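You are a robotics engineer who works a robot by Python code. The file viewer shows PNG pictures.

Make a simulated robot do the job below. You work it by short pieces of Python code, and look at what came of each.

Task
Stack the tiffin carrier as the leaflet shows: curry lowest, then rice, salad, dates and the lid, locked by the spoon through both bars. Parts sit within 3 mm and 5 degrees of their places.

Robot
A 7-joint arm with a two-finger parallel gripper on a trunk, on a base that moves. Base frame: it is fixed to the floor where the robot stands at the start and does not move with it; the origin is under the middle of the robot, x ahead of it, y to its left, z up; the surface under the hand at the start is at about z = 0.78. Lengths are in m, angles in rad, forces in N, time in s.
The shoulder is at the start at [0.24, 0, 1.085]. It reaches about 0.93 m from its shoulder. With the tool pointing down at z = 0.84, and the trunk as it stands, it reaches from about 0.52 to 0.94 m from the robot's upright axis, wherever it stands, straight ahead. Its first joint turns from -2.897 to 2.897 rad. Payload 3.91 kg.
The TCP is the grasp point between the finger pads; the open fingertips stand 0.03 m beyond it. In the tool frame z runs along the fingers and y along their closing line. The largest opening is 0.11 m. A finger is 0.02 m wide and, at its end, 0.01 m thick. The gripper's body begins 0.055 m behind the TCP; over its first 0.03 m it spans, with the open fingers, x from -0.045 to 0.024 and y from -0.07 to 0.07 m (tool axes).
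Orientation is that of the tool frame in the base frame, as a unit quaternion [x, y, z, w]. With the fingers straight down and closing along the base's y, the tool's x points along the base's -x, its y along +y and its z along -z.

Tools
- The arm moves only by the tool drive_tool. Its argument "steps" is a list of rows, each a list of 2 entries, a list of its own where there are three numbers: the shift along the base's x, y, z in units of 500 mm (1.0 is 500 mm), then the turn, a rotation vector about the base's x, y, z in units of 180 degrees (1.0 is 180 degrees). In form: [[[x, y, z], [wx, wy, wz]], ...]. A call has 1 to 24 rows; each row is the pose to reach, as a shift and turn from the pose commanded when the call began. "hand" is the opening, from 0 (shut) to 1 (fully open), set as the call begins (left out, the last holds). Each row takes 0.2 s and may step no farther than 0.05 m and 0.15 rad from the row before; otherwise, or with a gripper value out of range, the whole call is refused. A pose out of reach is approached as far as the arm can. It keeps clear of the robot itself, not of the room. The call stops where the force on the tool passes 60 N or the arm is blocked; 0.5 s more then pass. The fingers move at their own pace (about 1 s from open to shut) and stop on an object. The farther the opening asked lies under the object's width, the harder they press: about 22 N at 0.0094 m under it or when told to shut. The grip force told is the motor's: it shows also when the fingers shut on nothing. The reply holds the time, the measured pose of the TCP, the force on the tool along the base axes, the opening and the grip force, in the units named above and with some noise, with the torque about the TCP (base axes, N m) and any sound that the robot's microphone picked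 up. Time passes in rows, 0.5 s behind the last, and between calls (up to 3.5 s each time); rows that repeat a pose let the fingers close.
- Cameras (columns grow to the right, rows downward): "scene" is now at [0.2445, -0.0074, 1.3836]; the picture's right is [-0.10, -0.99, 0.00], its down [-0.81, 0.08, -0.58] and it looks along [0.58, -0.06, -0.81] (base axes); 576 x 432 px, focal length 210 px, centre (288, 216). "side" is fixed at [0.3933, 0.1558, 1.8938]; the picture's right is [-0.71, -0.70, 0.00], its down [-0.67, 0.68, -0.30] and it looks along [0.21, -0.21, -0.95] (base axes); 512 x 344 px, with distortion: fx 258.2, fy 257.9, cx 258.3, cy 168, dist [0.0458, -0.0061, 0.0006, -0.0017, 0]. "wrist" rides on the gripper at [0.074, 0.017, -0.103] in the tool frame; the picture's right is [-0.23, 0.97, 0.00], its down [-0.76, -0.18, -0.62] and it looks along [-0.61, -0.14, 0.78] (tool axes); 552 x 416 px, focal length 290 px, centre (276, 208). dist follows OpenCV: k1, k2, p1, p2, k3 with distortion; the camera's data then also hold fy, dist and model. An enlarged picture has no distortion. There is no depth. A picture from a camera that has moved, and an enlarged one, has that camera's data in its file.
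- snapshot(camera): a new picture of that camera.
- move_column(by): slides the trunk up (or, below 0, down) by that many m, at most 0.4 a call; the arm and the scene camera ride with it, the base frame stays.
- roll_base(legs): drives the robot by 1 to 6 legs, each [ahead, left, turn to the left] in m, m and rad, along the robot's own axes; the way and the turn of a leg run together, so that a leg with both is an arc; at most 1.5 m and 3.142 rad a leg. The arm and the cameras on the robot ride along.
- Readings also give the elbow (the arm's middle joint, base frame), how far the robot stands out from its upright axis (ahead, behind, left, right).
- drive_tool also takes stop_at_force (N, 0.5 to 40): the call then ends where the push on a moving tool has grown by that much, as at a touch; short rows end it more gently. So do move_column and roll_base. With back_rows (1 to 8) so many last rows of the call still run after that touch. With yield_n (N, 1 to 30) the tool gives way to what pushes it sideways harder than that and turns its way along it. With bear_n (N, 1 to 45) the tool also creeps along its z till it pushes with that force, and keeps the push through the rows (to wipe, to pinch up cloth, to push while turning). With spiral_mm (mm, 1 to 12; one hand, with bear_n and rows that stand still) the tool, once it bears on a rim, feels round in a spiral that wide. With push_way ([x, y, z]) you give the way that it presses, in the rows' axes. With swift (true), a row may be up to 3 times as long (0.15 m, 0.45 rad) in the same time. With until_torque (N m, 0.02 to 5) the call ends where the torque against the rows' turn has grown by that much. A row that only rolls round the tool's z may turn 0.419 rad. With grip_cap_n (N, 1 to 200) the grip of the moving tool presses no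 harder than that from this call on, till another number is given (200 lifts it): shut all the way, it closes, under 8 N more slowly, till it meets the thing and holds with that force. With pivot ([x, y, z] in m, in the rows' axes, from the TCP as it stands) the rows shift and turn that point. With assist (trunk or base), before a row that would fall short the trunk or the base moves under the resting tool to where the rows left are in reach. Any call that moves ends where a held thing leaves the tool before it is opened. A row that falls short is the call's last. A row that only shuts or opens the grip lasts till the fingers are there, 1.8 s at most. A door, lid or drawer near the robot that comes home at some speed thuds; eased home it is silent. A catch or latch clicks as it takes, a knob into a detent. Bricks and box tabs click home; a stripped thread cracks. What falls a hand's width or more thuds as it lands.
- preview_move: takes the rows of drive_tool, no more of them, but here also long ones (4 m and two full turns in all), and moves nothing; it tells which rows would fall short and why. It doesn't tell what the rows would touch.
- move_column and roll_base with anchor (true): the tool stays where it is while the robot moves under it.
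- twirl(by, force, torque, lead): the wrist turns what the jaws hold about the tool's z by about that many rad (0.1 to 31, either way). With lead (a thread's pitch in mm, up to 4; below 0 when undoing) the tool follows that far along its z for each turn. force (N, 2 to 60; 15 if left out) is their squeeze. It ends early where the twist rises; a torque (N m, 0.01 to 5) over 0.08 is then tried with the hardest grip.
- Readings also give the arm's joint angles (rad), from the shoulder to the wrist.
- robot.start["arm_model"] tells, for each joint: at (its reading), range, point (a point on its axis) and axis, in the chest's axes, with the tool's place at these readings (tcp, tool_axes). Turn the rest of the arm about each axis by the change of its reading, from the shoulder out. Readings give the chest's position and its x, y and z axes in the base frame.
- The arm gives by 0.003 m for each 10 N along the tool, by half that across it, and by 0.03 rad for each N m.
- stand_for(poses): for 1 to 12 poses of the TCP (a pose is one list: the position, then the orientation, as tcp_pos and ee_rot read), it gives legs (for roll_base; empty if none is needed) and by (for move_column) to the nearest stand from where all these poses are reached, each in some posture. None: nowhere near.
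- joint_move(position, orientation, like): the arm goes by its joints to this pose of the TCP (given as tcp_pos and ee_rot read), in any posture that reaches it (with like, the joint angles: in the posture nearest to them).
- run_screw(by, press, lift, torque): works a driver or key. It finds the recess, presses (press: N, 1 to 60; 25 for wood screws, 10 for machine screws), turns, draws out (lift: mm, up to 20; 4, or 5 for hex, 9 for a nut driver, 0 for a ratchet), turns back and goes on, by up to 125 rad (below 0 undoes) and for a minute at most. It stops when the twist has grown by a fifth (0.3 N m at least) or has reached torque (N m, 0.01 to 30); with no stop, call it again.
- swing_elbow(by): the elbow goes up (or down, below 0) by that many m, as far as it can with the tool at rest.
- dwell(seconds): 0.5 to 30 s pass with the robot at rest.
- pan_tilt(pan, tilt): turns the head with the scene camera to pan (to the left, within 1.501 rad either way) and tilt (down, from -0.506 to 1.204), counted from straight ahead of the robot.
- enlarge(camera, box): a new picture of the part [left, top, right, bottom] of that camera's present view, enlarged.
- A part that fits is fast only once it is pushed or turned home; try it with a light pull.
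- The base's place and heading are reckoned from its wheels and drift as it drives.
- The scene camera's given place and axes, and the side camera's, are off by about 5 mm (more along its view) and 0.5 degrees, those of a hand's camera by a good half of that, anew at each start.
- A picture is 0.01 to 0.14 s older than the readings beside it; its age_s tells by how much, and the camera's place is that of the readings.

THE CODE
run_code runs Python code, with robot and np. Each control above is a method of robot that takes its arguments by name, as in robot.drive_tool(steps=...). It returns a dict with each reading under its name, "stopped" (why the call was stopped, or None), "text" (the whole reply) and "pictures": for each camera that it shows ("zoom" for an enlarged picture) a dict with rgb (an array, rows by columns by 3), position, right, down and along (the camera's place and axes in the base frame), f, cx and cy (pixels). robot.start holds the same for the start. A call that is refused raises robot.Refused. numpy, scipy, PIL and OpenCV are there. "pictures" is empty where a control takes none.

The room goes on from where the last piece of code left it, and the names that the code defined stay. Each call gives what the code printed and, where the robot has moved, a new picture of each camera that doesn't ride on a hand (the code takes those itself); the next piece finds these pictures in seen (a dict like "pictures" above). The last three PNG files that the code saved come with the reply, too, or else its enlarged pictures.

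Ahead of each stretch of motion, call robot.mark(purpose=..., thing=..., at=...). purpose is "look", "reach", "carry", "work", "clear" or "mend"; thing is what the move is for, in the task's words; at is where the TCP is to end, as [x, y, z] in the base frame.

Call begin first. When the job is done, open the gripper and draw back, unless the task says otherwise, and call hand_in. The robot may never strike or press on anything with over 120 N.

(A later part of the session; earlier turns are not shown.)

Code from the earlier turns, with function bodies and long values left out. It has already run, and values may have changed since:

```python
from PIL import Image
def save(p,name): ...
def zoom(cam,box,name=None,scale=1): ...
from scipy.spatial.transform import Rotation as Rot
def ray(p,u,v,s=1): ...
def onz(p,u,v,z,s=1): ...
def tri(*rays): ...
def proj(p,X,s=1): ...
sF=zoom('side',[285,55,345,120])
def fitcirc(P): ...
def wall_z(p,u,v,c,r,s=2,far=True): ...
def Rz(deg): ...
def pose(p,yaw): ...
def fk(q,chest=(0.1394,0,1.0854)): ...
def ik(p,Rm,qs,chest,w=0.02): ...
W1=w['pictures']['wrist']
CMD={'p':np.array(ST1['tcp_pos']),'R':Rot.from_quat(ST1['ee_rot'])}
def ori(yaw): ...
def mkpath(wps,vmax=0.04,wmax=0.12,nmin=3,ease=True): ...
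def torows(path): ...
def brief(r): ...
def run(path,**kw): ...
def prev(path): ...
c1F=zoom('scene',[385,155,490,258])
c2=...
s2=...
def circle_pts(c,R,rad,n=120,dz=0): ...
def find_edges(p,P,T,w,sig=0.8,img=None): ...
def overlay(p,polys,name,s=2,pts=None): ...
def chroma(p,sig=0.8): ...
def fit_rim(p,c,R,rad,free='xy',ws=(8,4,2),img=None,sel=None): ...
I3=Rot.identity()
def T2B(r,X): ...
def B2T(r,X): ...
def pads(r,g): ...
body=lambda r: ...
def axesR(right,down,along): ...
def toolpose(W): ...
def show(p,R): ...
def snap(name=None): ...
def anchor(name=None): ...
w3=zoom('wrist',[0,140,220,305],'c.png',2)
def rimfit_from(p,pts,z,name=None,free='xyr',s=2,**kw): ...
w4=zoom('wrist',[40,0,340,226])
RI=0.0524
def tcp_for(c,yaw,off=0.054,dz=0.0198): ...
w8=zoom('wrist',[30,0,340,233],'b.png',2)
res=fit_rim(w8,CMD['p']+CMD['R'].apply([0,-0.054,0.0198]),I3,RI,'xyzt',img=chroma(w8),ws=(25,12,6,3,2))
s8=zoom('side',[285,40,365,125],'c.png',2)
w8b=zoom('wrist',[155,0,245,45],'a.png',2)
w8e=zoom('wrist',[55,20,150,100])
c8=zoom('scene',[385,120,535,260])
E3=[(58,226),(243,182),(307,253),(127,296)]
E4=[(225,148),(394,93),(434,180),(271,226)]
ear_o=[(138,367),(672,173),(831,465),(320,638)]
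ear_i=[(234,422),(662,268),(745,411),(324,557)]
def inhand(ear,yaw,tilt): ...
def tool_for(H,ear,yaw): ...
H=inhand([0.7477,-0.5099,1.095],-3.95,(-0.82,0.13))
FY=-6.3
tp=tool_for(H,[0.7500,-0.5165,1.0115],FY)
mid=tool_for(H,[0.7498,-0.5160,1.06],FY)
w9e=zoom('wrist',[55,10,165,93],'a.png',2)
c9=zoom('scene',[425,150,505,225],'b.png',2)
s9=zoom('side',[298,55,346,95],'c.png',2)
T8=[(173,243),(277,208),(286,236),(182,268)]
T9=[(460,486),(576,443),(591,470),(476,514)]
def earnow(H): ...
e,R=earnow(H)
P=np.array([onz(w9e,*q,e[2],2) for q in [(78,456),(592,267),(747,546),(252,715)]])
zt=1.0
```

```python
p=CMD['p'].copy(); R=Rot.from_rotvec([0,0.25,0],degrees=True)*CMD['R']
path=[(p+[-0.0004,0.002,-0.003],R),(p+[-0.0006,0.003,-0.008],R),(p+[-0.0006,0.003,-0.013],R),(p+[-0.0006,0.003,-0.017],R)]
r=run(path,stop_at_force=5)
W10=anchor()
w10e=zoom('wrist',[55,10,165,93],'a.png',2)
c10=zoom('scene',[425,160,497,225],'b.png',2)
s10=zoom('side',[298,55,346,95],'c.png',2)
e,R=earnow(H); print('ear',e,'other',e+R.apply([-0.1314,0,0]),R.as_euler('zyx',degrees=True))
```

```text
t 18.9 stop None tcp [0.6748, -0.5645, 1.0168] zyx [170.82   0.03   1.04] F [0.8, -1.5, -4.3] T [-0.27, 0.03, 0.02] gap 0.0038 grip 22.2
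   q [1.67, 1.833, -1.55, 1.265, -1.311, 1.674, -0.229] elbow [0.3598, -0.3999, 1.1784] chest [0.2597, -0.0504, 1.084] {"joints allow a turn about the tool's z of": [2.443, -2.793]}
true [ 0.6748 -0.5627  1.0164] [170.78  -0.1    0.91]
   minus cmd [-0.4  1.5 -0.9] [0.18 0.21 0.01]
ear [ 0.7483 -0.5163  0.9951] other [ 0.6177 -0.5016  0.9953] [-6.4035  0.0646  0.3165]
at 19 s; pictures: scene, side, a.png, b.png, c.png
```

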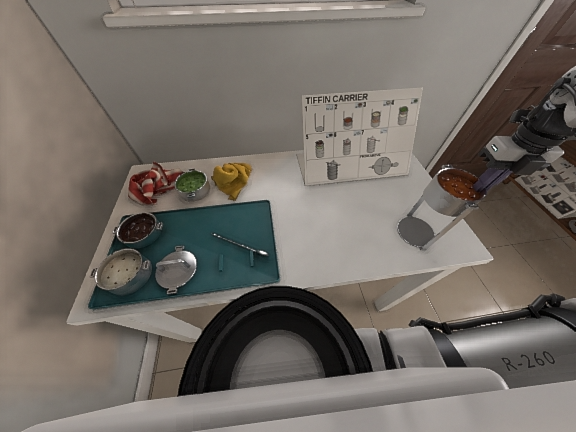

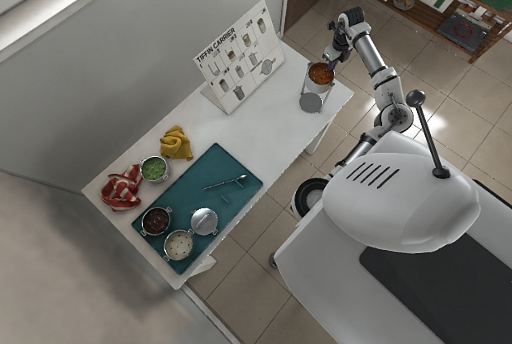

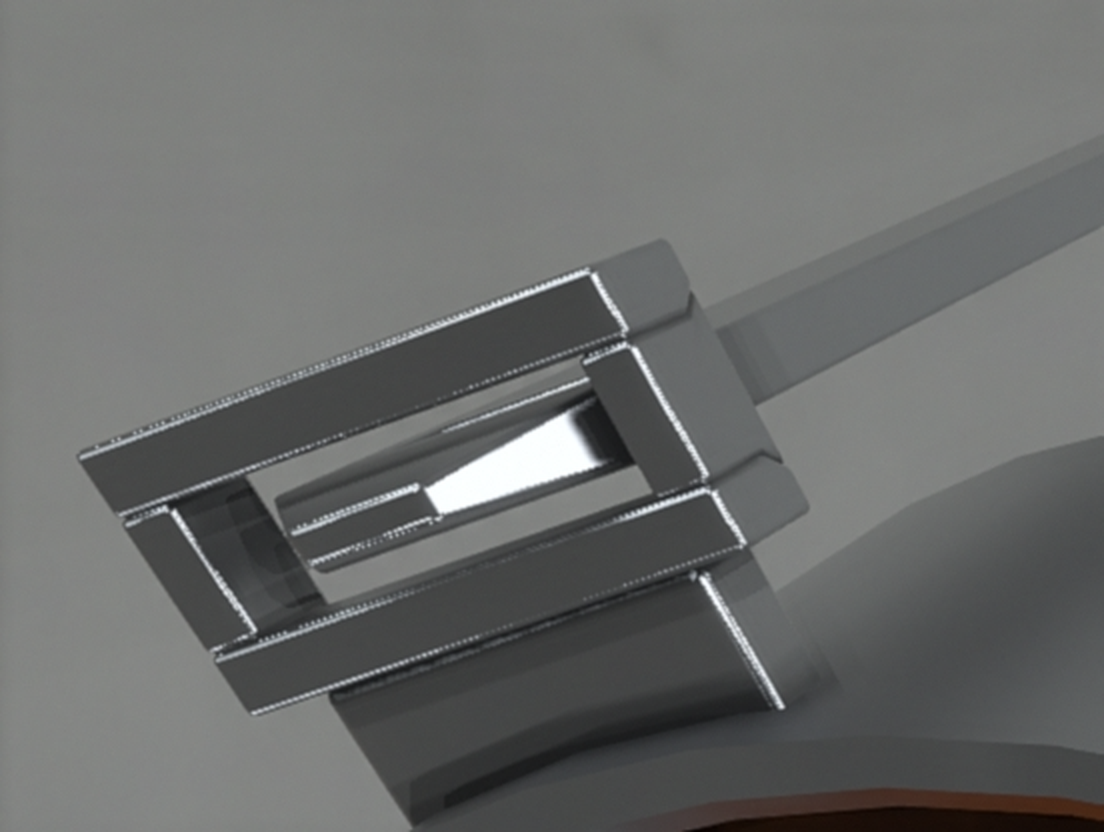

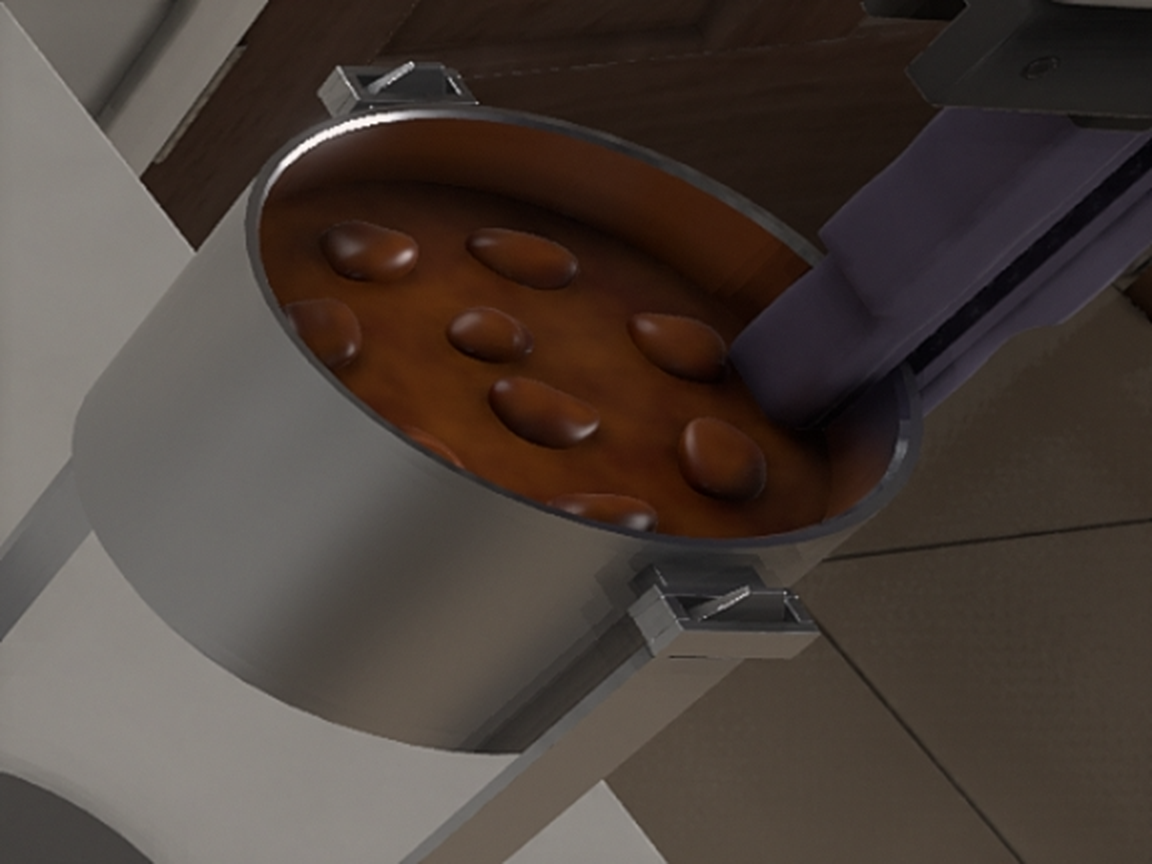

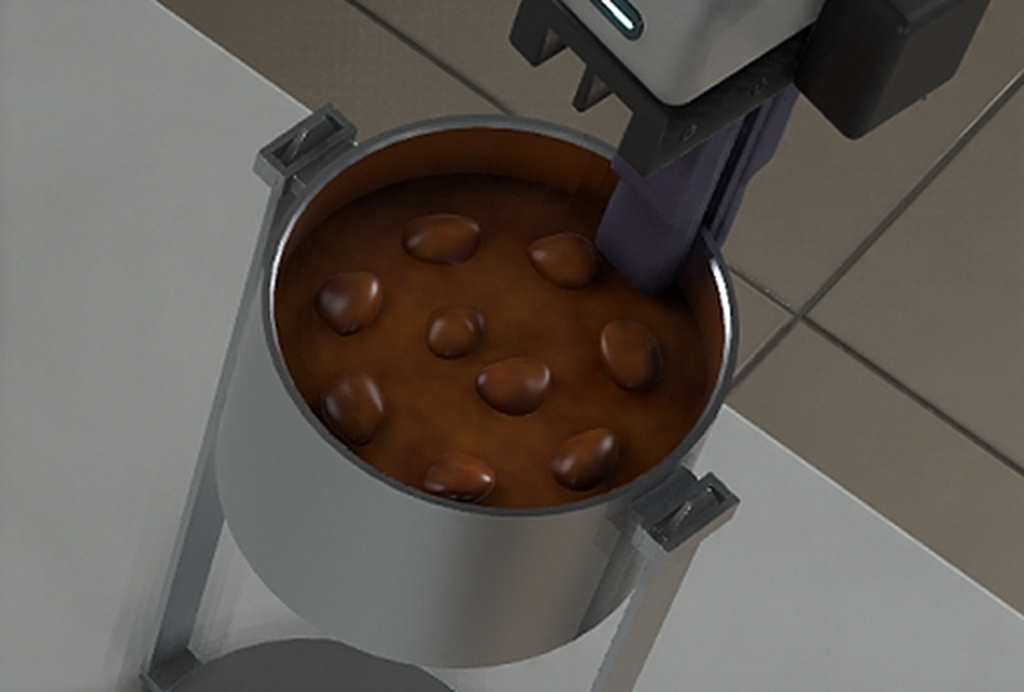

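```python
T10=[(290,534),(420,487),(439,518),(311,567)]
for z in (0.996,0.998,1.0):
    print(z,np.array([onz(w10e,*q,z,2) for q in T10]).mean(0))
tp=tool_for(H,[0.7487,-0.5165,0.915],FY)
r=run(mkpath([tp],vmax=0.02),stop_at_force=6)
W11=anchor()
w11e=zoom('wrist',[20,0,200,135],'a.png',2)
c11=zoom('scene',[385,155,490,258],'b.png',2)
e,R=earnow(H); print('ear',e,'other',e+R.apply([-0.1314,0,0]),R.as_euler('zyx',degrees=True))
```

```text
0.996 [ 0.7483 -0.5143  0.996 ]
0.998 [ 0.7483 -0.5156  0.998 ]
1.0 [ 0.7482 -0.5169  1.    ]
t 22.5 stop None tcp [0.6754, -0.5648, 0.9361] zyx [170.71  -0.08   1.03] F [-0.1, 0.4, -4.6] T [-0.23, 0.04, 0.0] gap 0.0038 grip 21.9
   q [1.689, 1.733, -1.625, 1.335, -1.386, 1.56, -0.201] elbow [0.351, -0.4084, 1.1367] chest [0.2597, -0.0505, 1.084] {"joints allow a turn about the tool's z of": [3.142, -2.793]}
true [ 0.6761 -0.5636  0.9361] [170.66  -0.06   0.93]
   minus cmd [ 0.8 -0.6 -0.3] [ 0.33  0.11 -0.22]
ear [ 0.7497 -0.5173  0.9148] other [ 0.6191 -0.5024  0.9151] [-6.5204  0.1108  0.3286]
at 23 s; pictures: scene, side, a.png, b.png
```

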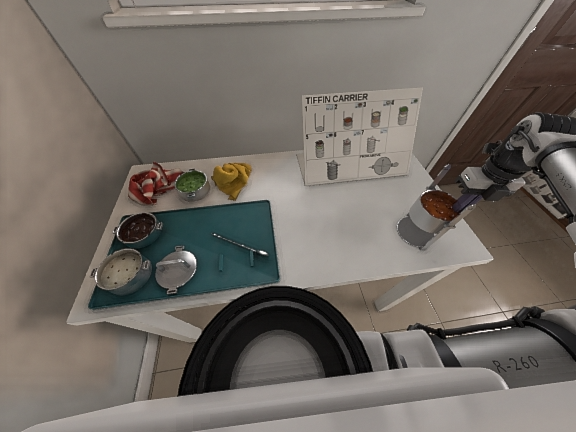

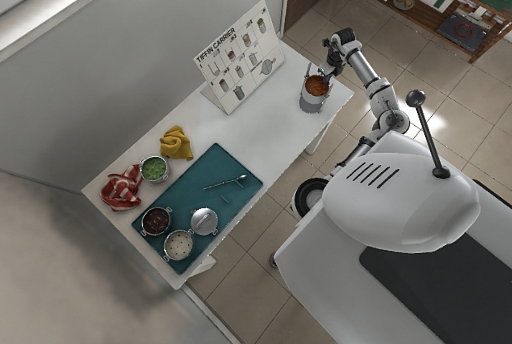

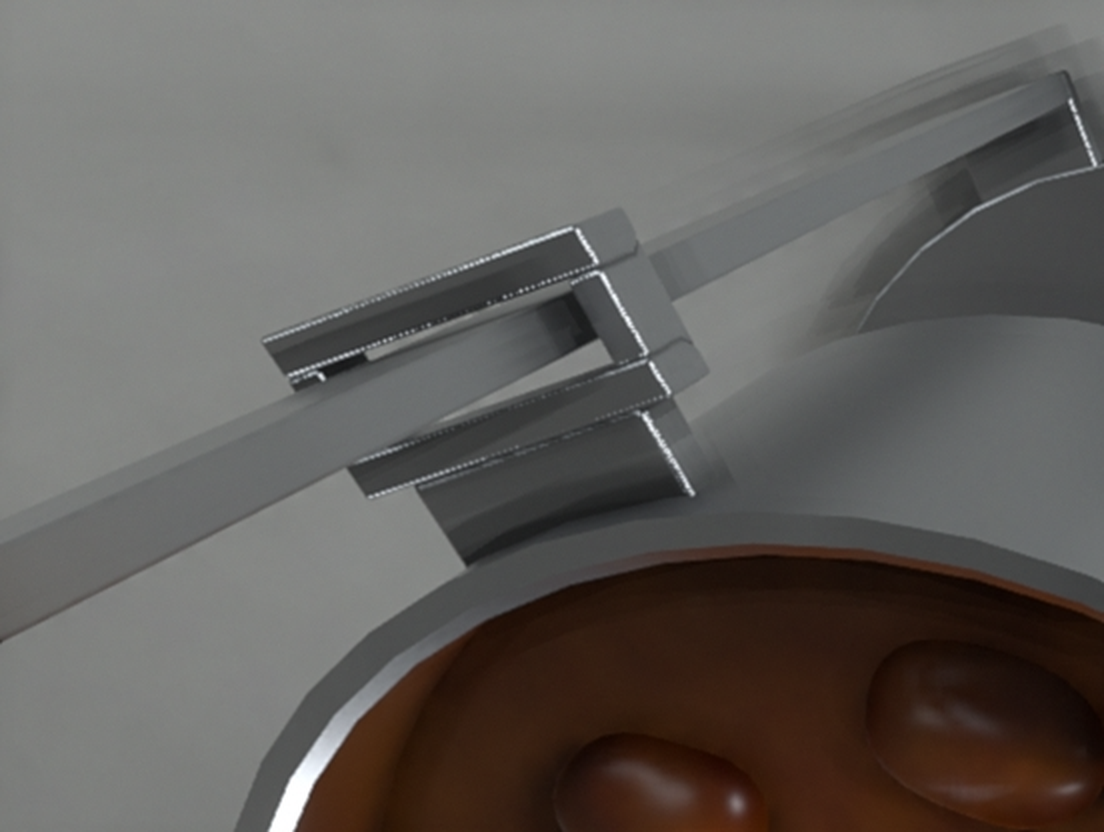

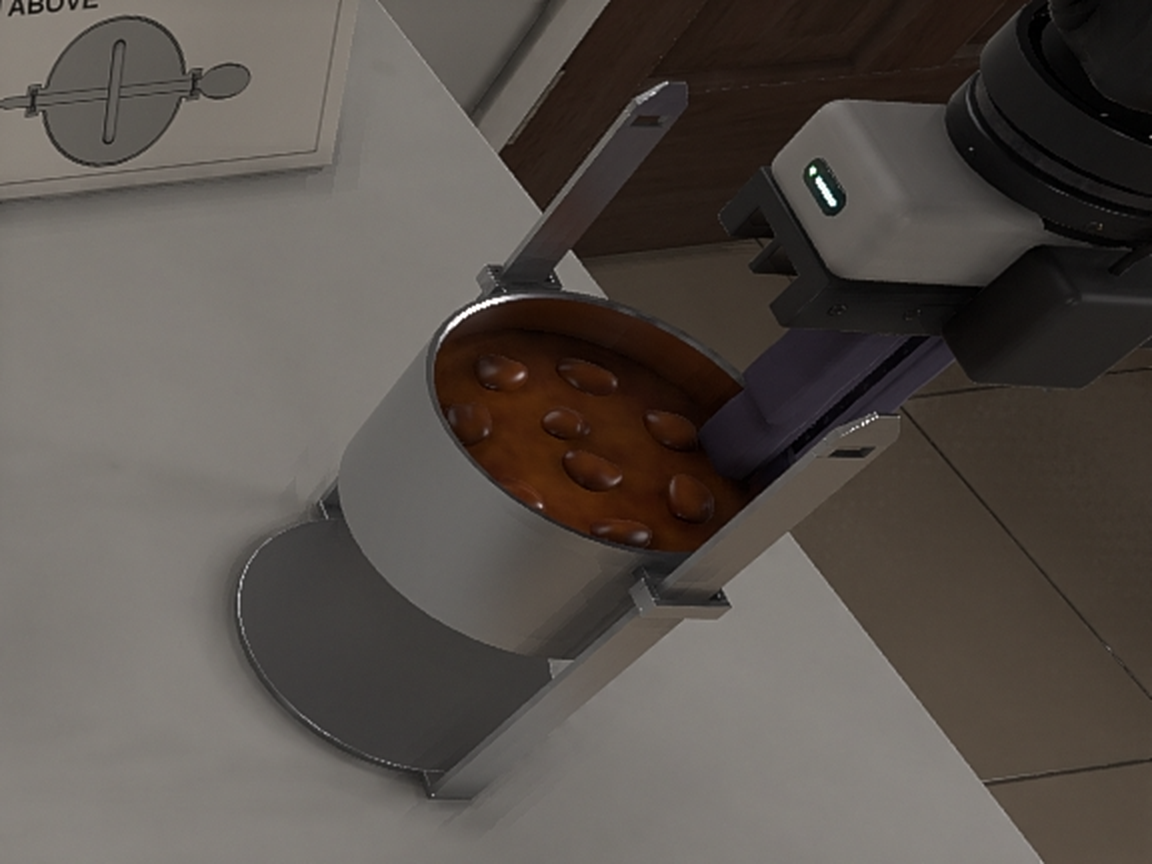

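```python
p=CMD['p'].copy(); R=Rot.from_rotvec([-0.2,0,0.1],degrees=True)*CMD['R']
path=[(p+[-0.0001,0.0002,-dz],R) for dz in (0.015,0.035,0.055,0.066,0.070,0.073,0.076,0.079)]
r=run(path,stop_at_force=4)
W12=anchor()
w12e=zoom('wrist',[20,0,340,240],'a.png',2)
c12=zoom('scene',[385,155,490,258],'b.png',2)
e,R=earnow(H); print('ear',e,'other',e+R.apply([-0.1314,0,0]),R.as_euler('zyx',degrees=True))
```

```text
time: 26.6
tcp_pos: [0.677, -0.5642, 0.8633]
ee_rot: [0.997, -0.081, 0.004, -0.004]
contact_force: [-0.5, 0.5, -1.6]
wrist_torque: [-0.19, 0.08, 0.02]
finger_gap: 0.0033
grasp_force: 22.7
joint angles: [1.688, 1.641, -1.7, 1.356, -1.463, 1.457, -0.183]
elbow: [0.3497, -0.4115, 1.1013]
joints allow a turn about the tool's z of: [3.142, -2.793]
trunk travel left (down, up): [-0.599, 0.083]
robot x, y, heading: [0.1161, -0.0465, -0.003]
stands out: [0.656, 0.34, 0.34, 0.573]
chest position: [0.2596, -0.0503, 1.084]
chest axes: [[1.0, -0.0011, -0.0001], [0.0011, 1.0, 0.0001], [0.0001, -0.0001, 1.0]]
head pan, tilt: [-0.099, 0.948]
stopped in row 8: the force on the tool changed by as much as was asked; the commanded pose now lies on the row's line, as far along as the tool got
t 26.6 stop stopped in row 8: the force on the tool changed by as much as was asked; the commanded pose now lies on the row's line, as far along as the tool got tcp [0.677, -0.5642, 0.8633] zyx [170.71  -0.49   0.42] F [-0.5, 0.5, -1.6] T [-0.19, 0.08, 0.02] gap 0.0033 grip 22.7
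   q [1.688, 1.641, -1.7, 1.356, -1.463, 1.457, -0.183] elbow [0.3497, -0.4115, 1.1013] chest [0.2596, -0.0503, 1.084] {"joints allow a turn about the tool's z of": [3.142, -2.793], 'stopped in row 8': "the force on the tool changed by as much as was asked; the commanded pose now lies on the row's line, as far along as the tool got"}
true [ 0.6768 -0.5618  0.8641] [170.65  -0.26   0.55]
   minus cmd [-0.2  2.4  0.8] [ 0.13  0.23 -0.06]
ear [ 0.7505 -0.5157  0.8427] other [ 0.62   -0.5007  0.8425] [-6.5346 -0.0942 -0.0476]
at 27 s; pictures: scene, side, a.png, b.png
```

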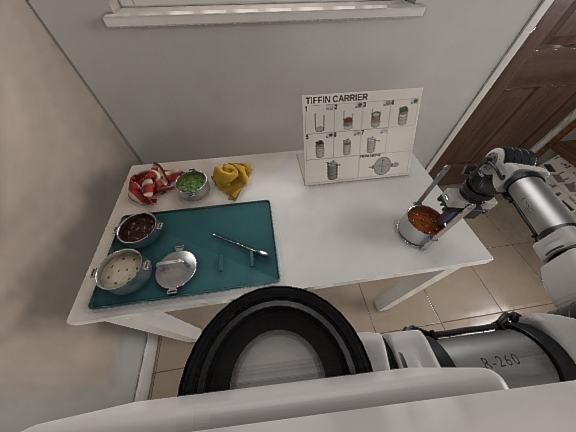

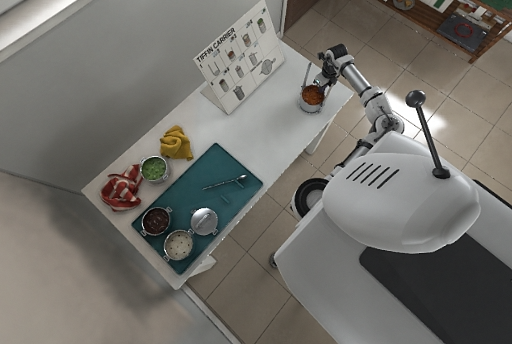

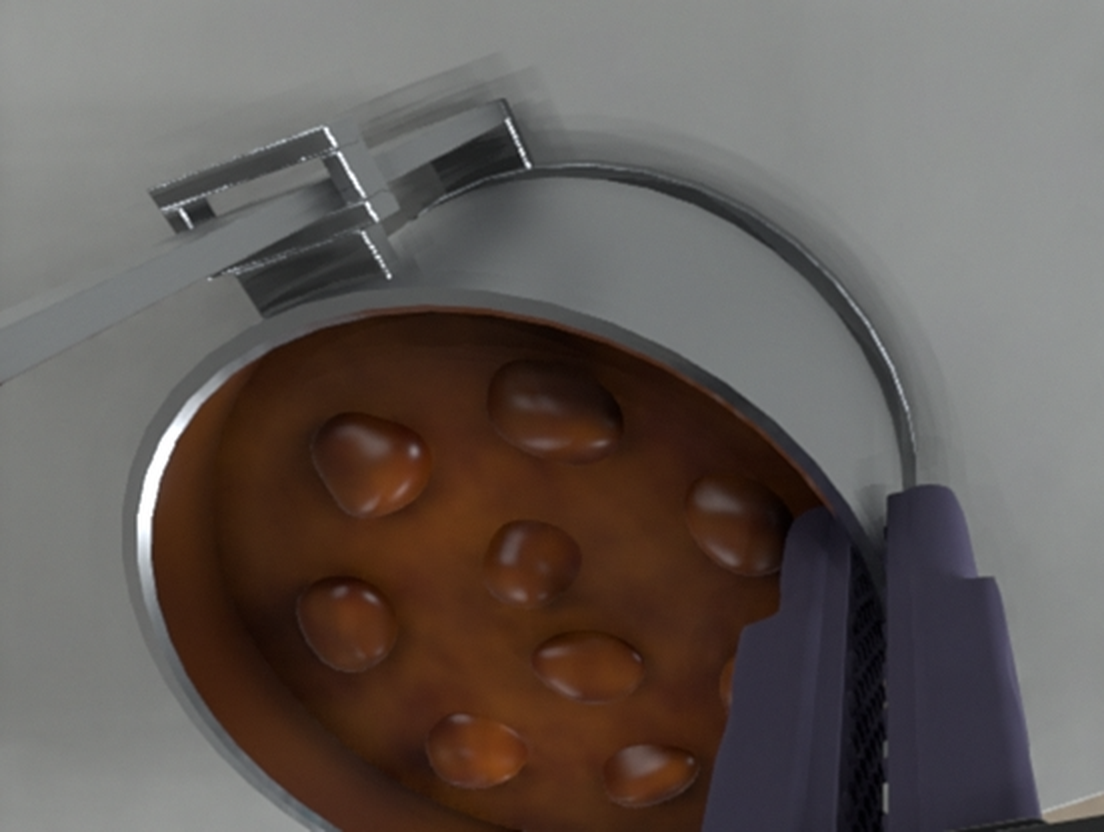

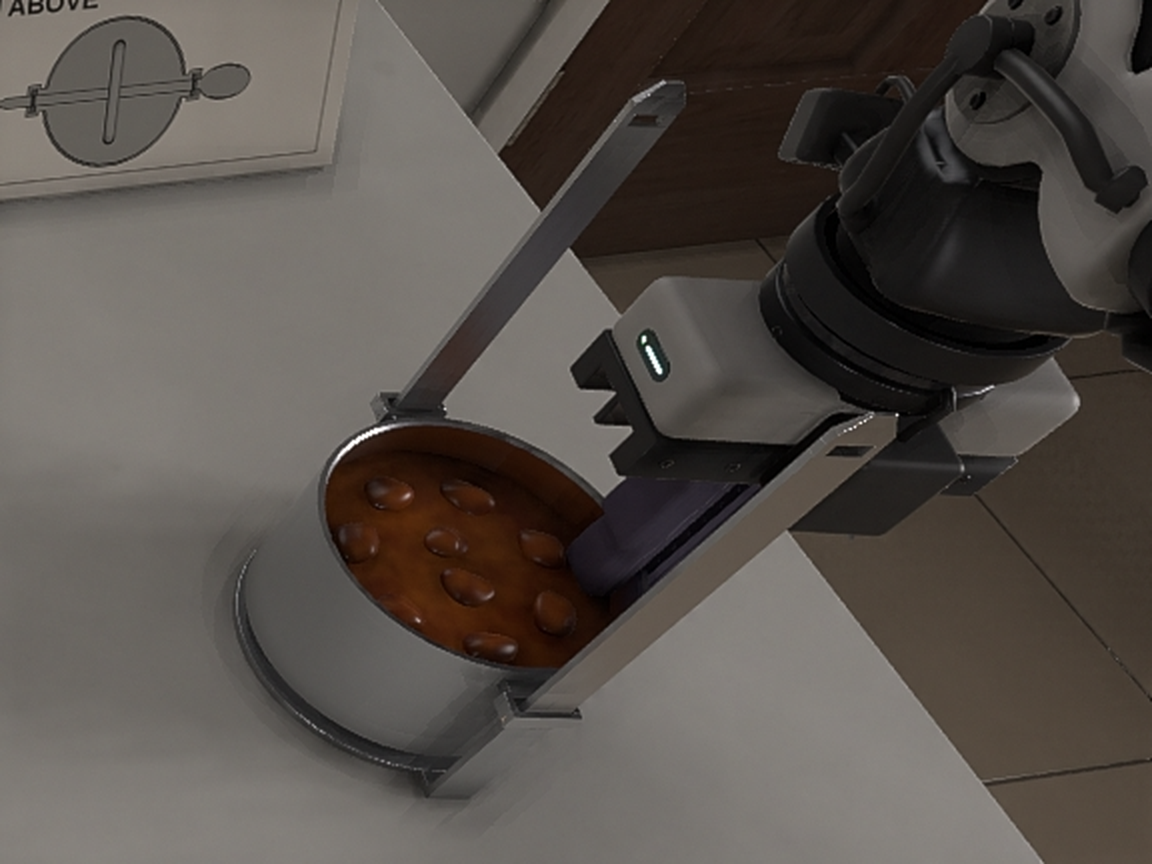

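```python
robot.mark(purpose='clear',thing='curry tin',at=[0.677,-0.562,1.055])
p=CMD['p'].copy(); R=CMD['R']
path=[(p+[0,0,-0.0005],R)]*3+mkpath([(p+[0,0,0.19],R)],vmax=0.042)
r=run(path,hand=0.15)
W13=anchor()
w13=zoom('wrist',[100,0,340,180],'a.png',2)
for k,n in (('rice','b.png'),):
    Image.fromarray(s2[k]['rgb']).resize((1024,692),Image.LANCZOS).save('b.png')
    Image.fromarray(c2[k]['rgb']).resize((1152,864),Image.LANCZOS).save('c.png')
```

```text
t 29.8 stop None tcp [0.6747, -0.5622, 1.0509] zyx [170.94  -0.26   0.32] F [0.2, 0.0, -0.7] T [0.02, -0.01, -0.02] gap 0.0162 grip 0.0
   q [1.663, 1.883, -1.527, 1.236, -1.281, 1.71, -0.244] elbow [0.3616, -0.3933, 1.1974] chest [0.2595, -0.0503, 1.0841] {"joints allow a turn about the tool's z of": [1.571, -2.793]}
true [ 0.6738 -0.563   1.0507] [171.05  -0.25   0.32]
   minus cmd [-3.  -1.2 -3.4] [-0.23  0.01  0.4 ]
at 30 s; pictures: scene, side, a.png, b.png, c.png
```

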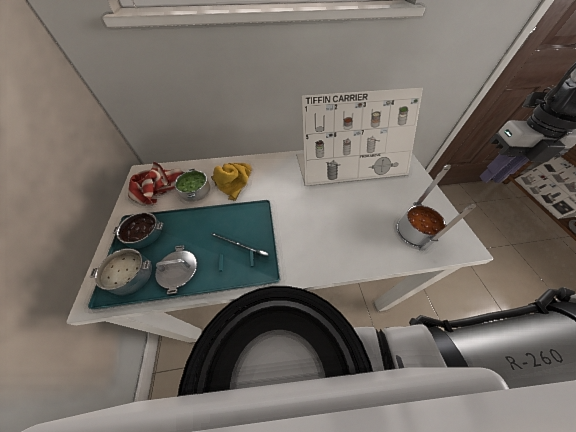

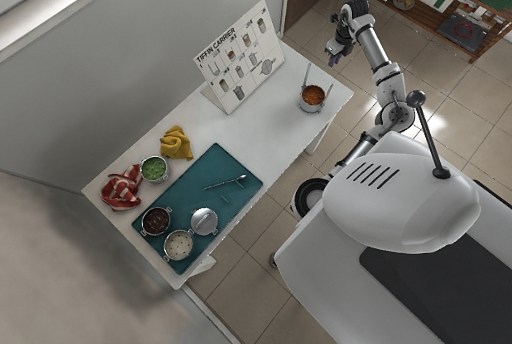

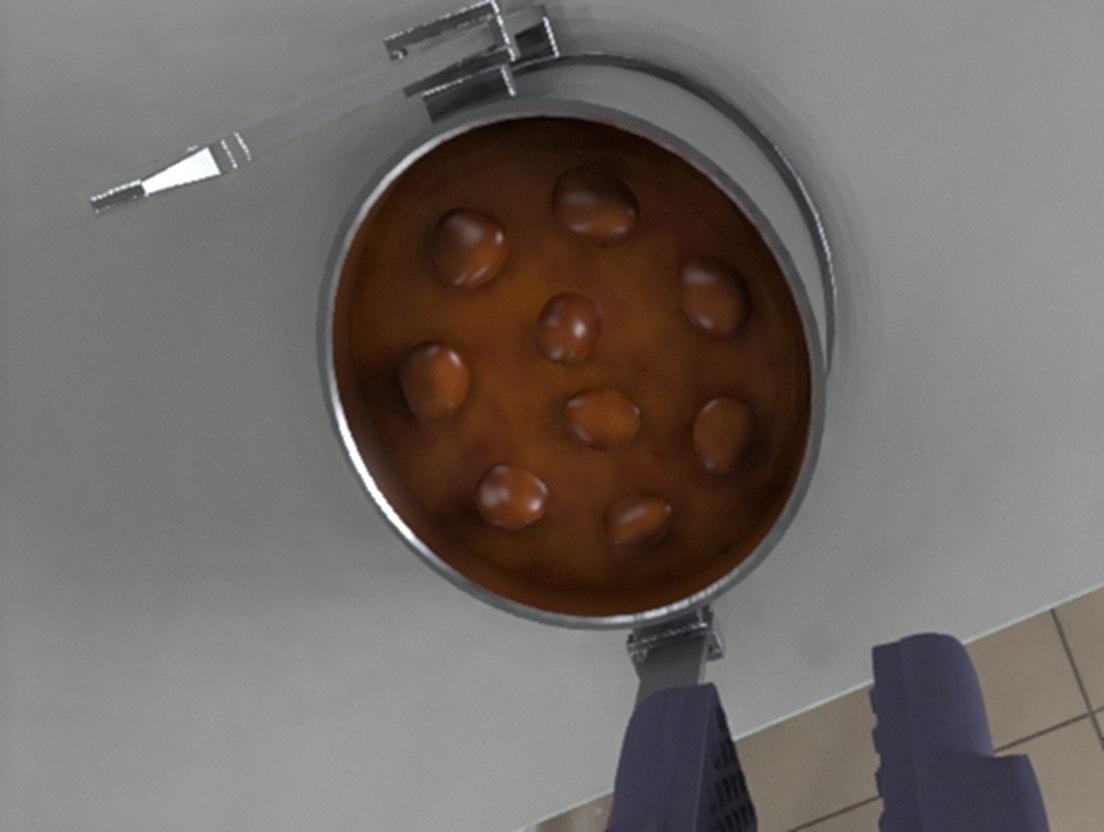

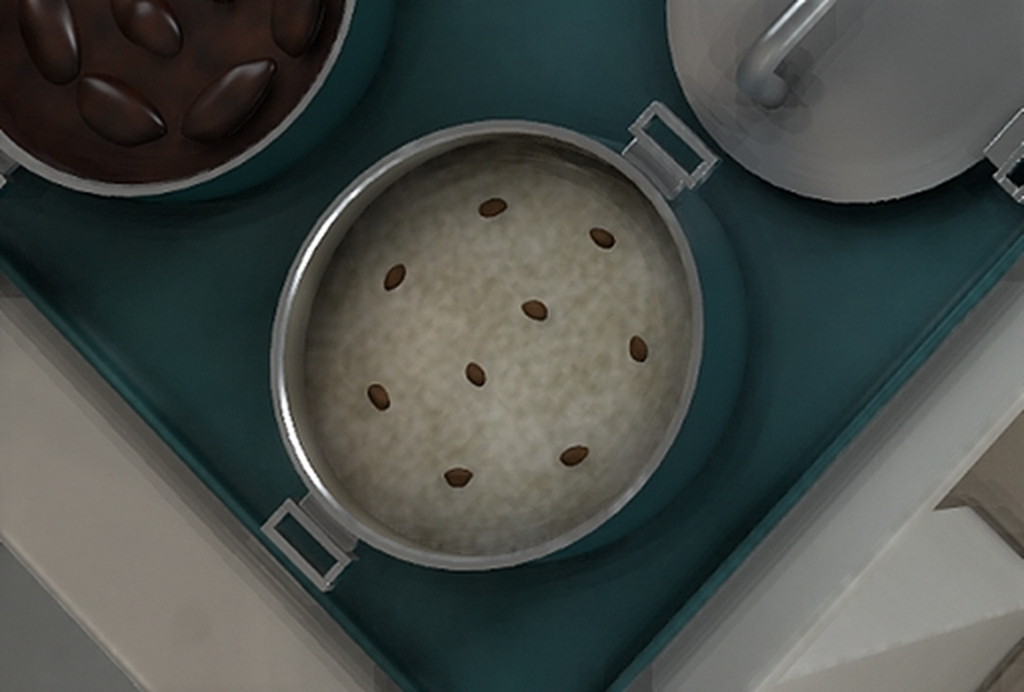

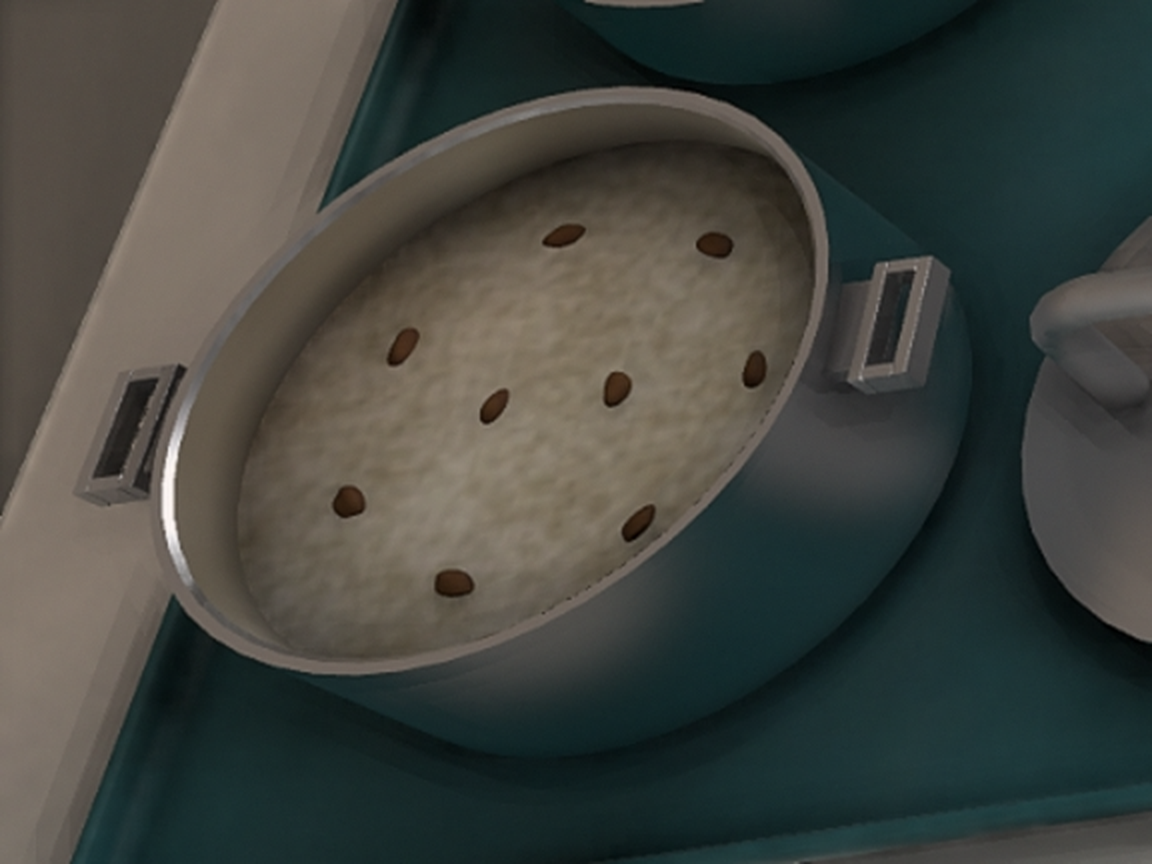

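```python
res=fit_rim(w13,[0.685,-0.508,0.845],I3,RI,'xyzt',img=chroma(w13),ws=(14,6,3,2)); print('curry',res[0],res[1].as_rotvec(degrees=True),res[4])
print('tip',onz(w13,118,197,0.998,2),'near ear',onz(w13,675,632,0.842,2))
for z in (0.838,0.842):
  for nm,p,a,b in [('side',s2['rice'],(674,143),(305,544)),('scene',c2['rice'],(891,317),(128,430))]:
    A=onz(p,*a,z,2);B=onz(p,*b,z,2); d=B-A; print(z,nm,(A+B)/2,round(np.linalg.norm(d),4),round(np.degrees(np.arctan2(d[1],d[0])),2))
W0=robot.start['pictures']['wrist']
print('w0 left ear',onz(W0,1029/2,191/2,0.840),'w1 right ear',onz(W1,905/2,8/2,0.84))
for k in ('salad','dates'):
    pass
Image.fromarray(s2['salad']['rgb']).resize((1024,692),Image.LANCZOS).save('a.png')
Image.fromarray(s2['dates']['rgb']).resize((1024,692),Image.LANCZOS).save('b.png')
Image.fromarray(s2['lid']['rgb']).resize((1024,692),Image.LANCZOS).save('c.png')
```

```text
curry [ 0.6839 -0.5091  0.843 ] [-0.3247 -0.587   0.    ] (179, 0.35)
tip [ 0.7486 -0.516   0.998 ] near ear [ 0.6239 -0.505   0.842 ]
0.838 side [0.6244 0.3612 0.838 ] 0.1321 93.65
0.838 scene [0.6231 0.3721 0.838 ] 0.1352 93.67
0.842 side [0.6236 0.3605 0.842 ] 0.1316 93.65
0.842 scene [0.6211 0.3689 0.842 ] 0.1342 93.67
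w0 left ear [0.6101 0.4218 0.84  ] w1 right ear [0.6282 0.2947 0.84  ]
at 30 s; pictures: a.png, b.png, c.png
```

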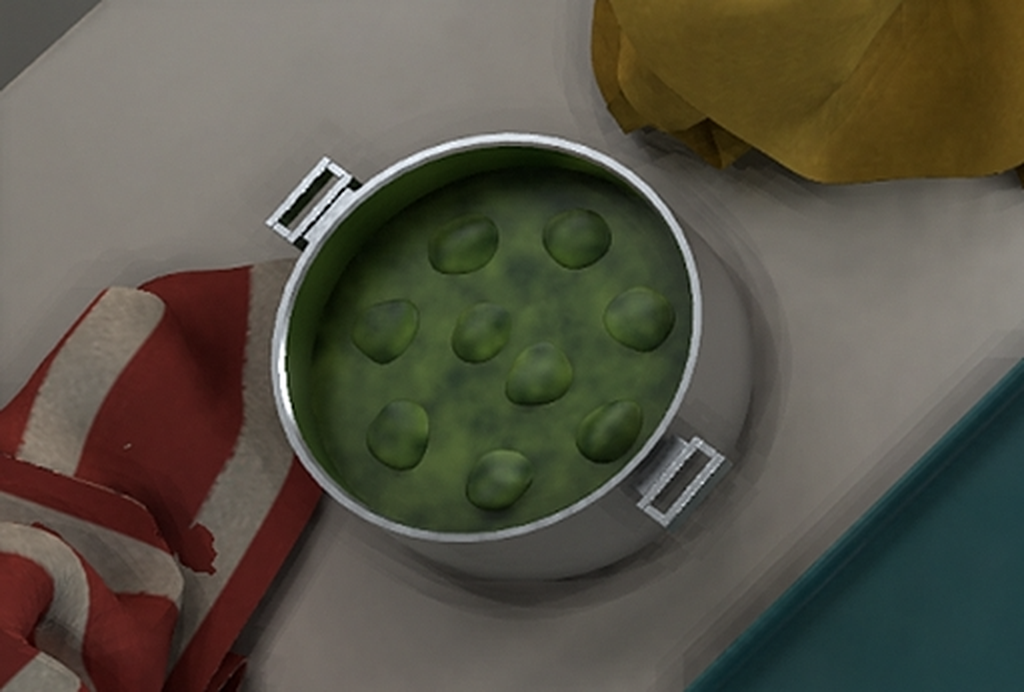

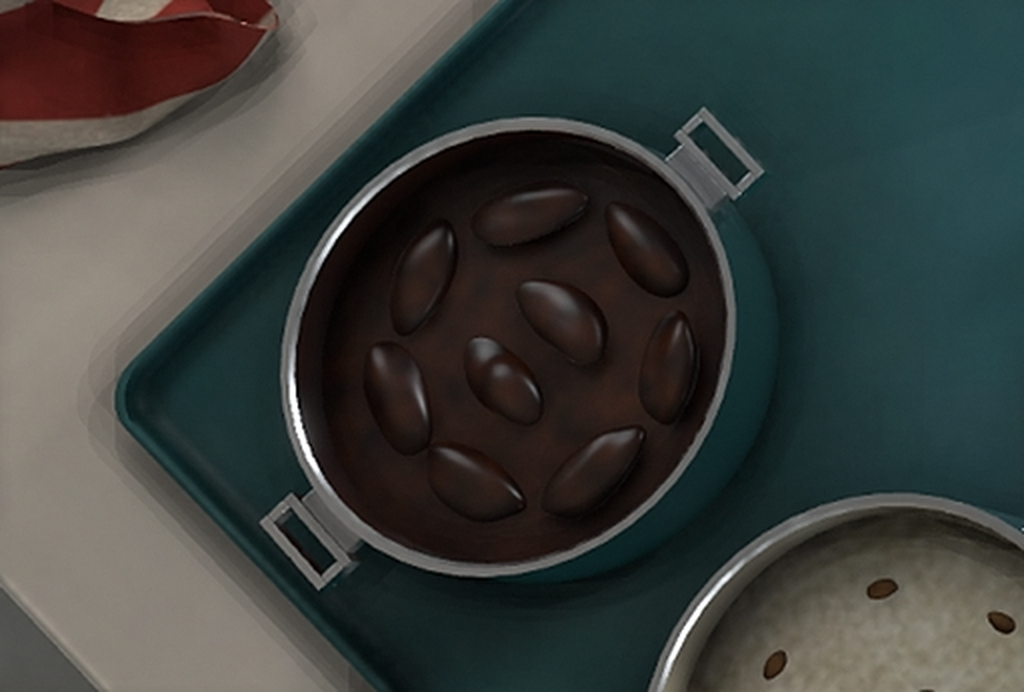

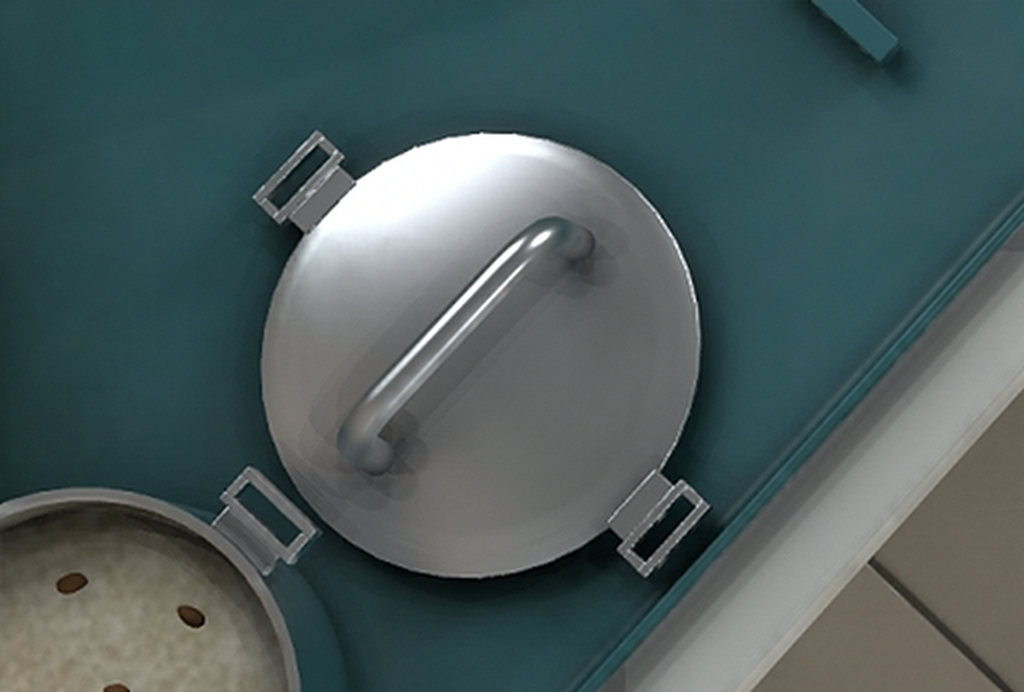

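```python
print('wall foot',onz(seen['scene'],147,385,0.0),onz(seen['scene'],160,330,0.0))
def pinch_pose(c,yaw,dz): 
    R=ori(yaw); return np.array(c,float)+R.apply([0,0.0535,0])+[0,0,dz],R
tp=pinch_pose([0.621,0.360,0.843],-86.35,0.050)
path=mkpath([([0.70,-0.33,1.055],ori(-165)),([0.70,0.15,0.98],ori(-110)),tp],vmax=0.0425,wmax=0.12)
if 'every row' in prev(path):
    robot.mark(purpose='reach',thing='rice tin',at=[0.6745,0.3634,0.862])
    r=run(path)
    W14=anchor()
    w14=zoom('wrist',[40,0,340,226],'a.png',2)
```

```text
wall foot [0.3608 0.6697 0.    ] [0.6118 0.6664 0.    ]
23 rows: every row is in reach
t 34.9 stop None tcp [0.6761, 0.3649, 0.892] zyx [-86.51  -0.08  -0.08] F [-0.2, 0.1, 0.8] T [-0.01, -0.02, -0.02] gap 0.0162 grip 0.1
   q [-0.068, 1.766, -1.709, 1.721, -1.395, 1.408, 0.127] elbow [0.7077, 0.0092, 1.1493] chest [0.2595, -0.0503, 1.0843] {"joints allow a turn about the tool's z of": [2.967, -3.142]}
true [0.6768 0.3644 0.8921] [-86.54  -0.01   0.01]
   minus cmd [ 2.4  1.  -0.9] [ 0.01 -0.01 -0.19]
at 35 s; pictures: scene, side, a.png
```

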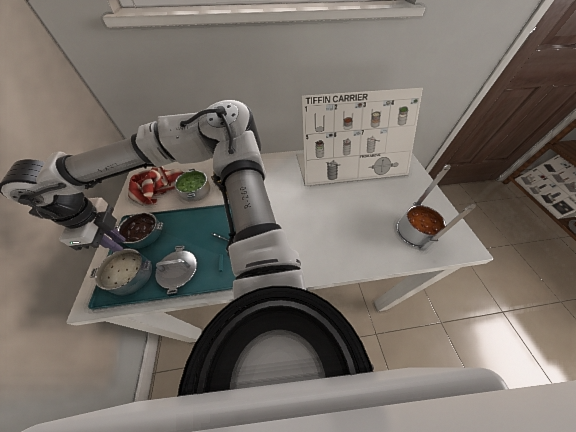

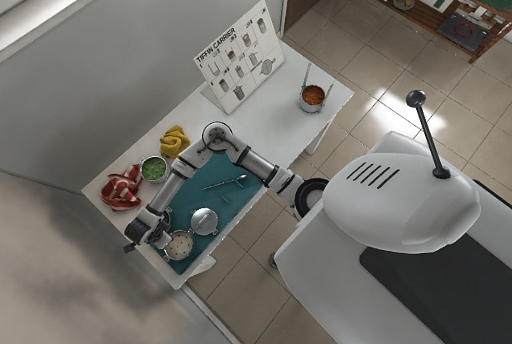

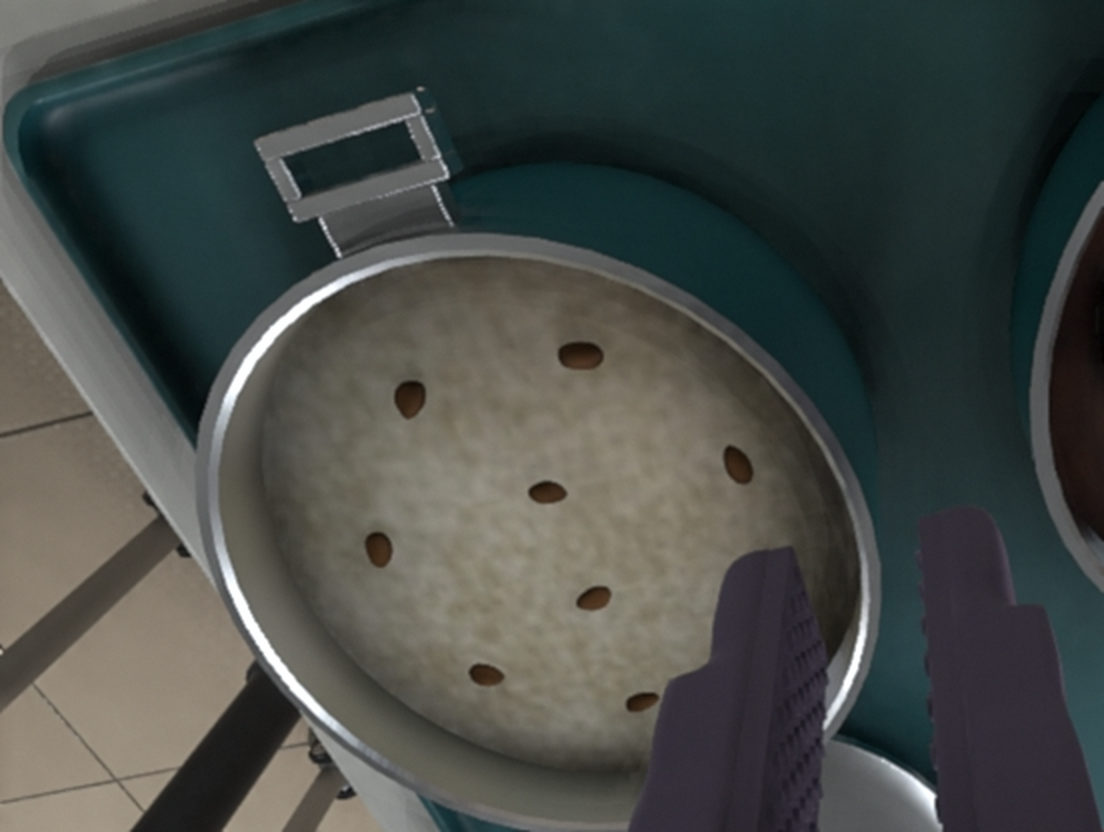

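```python
def ear_from(p,pts,z,s=2):
    P=np.array([onz(p,*q,z,s) for q in pts]); d=P[1]-P[0]+P[2]-P[3]
    return P.mean(0),np.linalg.norm(P-np.roll(P,1,0),axis=1),np.degrees(np.arctan2(d[1],d[0]))+90
pin=[(219,480),(480,262),(640,293),(780,395),(861,570),(330,722)]
for z in (0.841,0.843,0.845):
    print(z,fitcirc([onz(w14,*q,z,2) for q in pin]),ear_from(w14,[(255,144),(415,93),(449,177),(294,221)],z-0.0033))
q,_=fitcirc([onz(w14,*u,0.843,2) for u in pin])
res=fit_rim(w14,[q[0],q[1],0.843],I3,0.0554,'xyz',ws=(3,2,2)); print(res[0],res[4])
overlay(w14,[circle_pts(*res[:3])[0],circle_pts(res[0],res[1],RI)[0]],'a.png',pts=res[3])
```

```text
0.841 (array([0.6237, 0.3619, 0.0511]), array([-0.0001, -0.0002,  0.0002,  0.0001, -0.0002,  0.0001])) (array([0.6193, 0.426 , 0.8377]), array([0.0092, 0.0228, 0.0096, 0.0227]), np.float64(94.15116912787143))
0.843 (array([0.6246, 0.3629, 0.0505]), array([-0.0001, -0.0002,  0.0002,  0.0001, -0.0001,  0.0001])) (array([0.6202, 0.4262, 0.8397]), array([0.0091, 0.0225, 0.0095, 0.0224]), np.float64(94.15116912787155))
0.845 (array([0.6254, 0.3639, 0.0498]), array([-0.0001, -0.0002,  0.0002,  0.0001, -0.0001,  0.0001])) (array([0.6211, 0.4264, 0.8417]), array([0.009 , 0.0222, 0.0093, 0.0221]), np.float64(94.15116912787147))
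[0.625  0.3623 0.8433] (28, 0.49)
at 35 s; pictures: a.png
```

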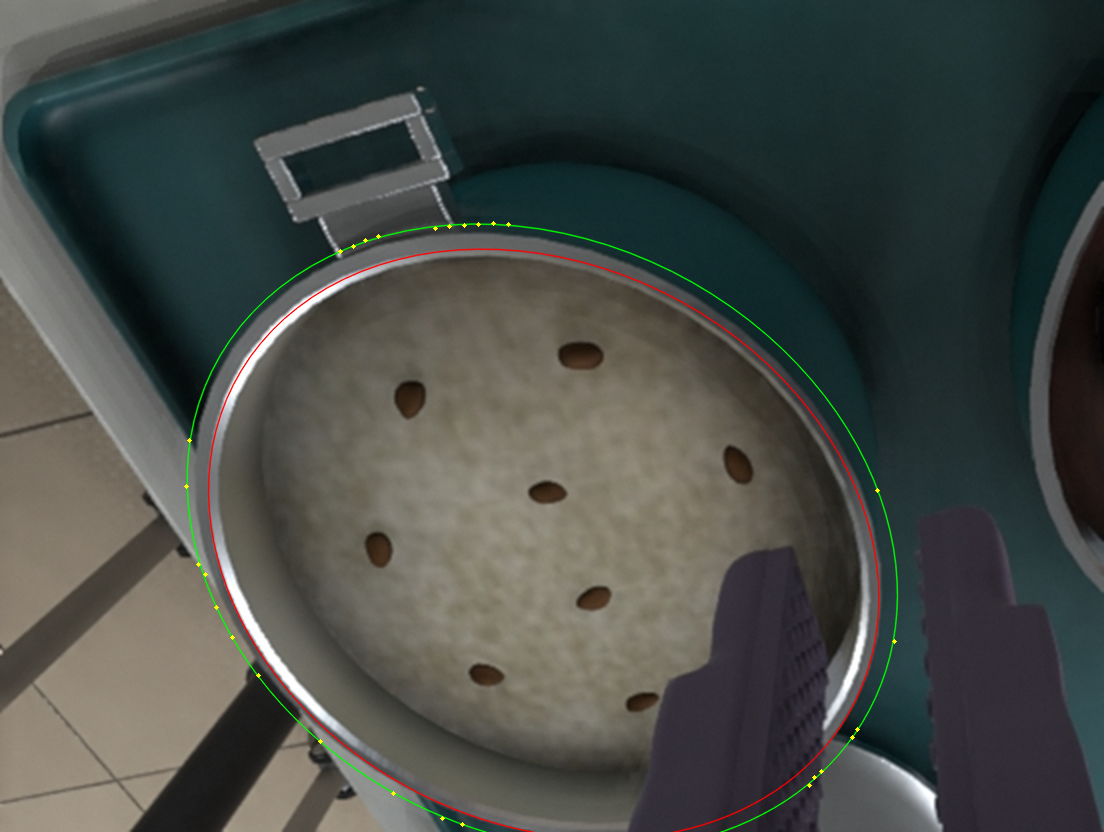

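```python
q,_=fitcirc([onz(w14,*u,0.837,2) for u in pin]); print(q)
res=fit_rim(w14,[q[0],q[1],0.837],I3,0.0554,'xyz',ws=(3,2,2)); print(res[0],res[4])
overlay(w14,[circle_pts(*res[:3])[0],circle_pts(res[0],res[1],RI)[0]],'a.png',pts=res[3])
print(ear_from(w14,[(255,144),(415,93),(449,177),(294,221)],res[0][2]-0.0033))
for u in [(262,470),(400,715),(560,768)]: print('food',wall_z(w14,*u,res[0][:2],RI)-res[0][2])
for u in [(190,560),(330,770)]: print('curry food',wall_z(w8,*u,np.array([0.6821,-0.5057]),RI)-1.0984)
```

```text
[0.622  0.3599 0.0524]
[0.622  0.3605 0.8373] (142, 0.33)
(array([0.6177, 0.4257, 0.834 ]), array([0.0095, 0.0233, 0.0098, 0.0232]), np.float64(94.15116912787157))
food -0.016221563281981877
food -0.01350410006738545
food -0.017275288439651315
curry food -0.016392403895456598
curry food -0.01735329936069374
at 35 s; pictures: a.png
```

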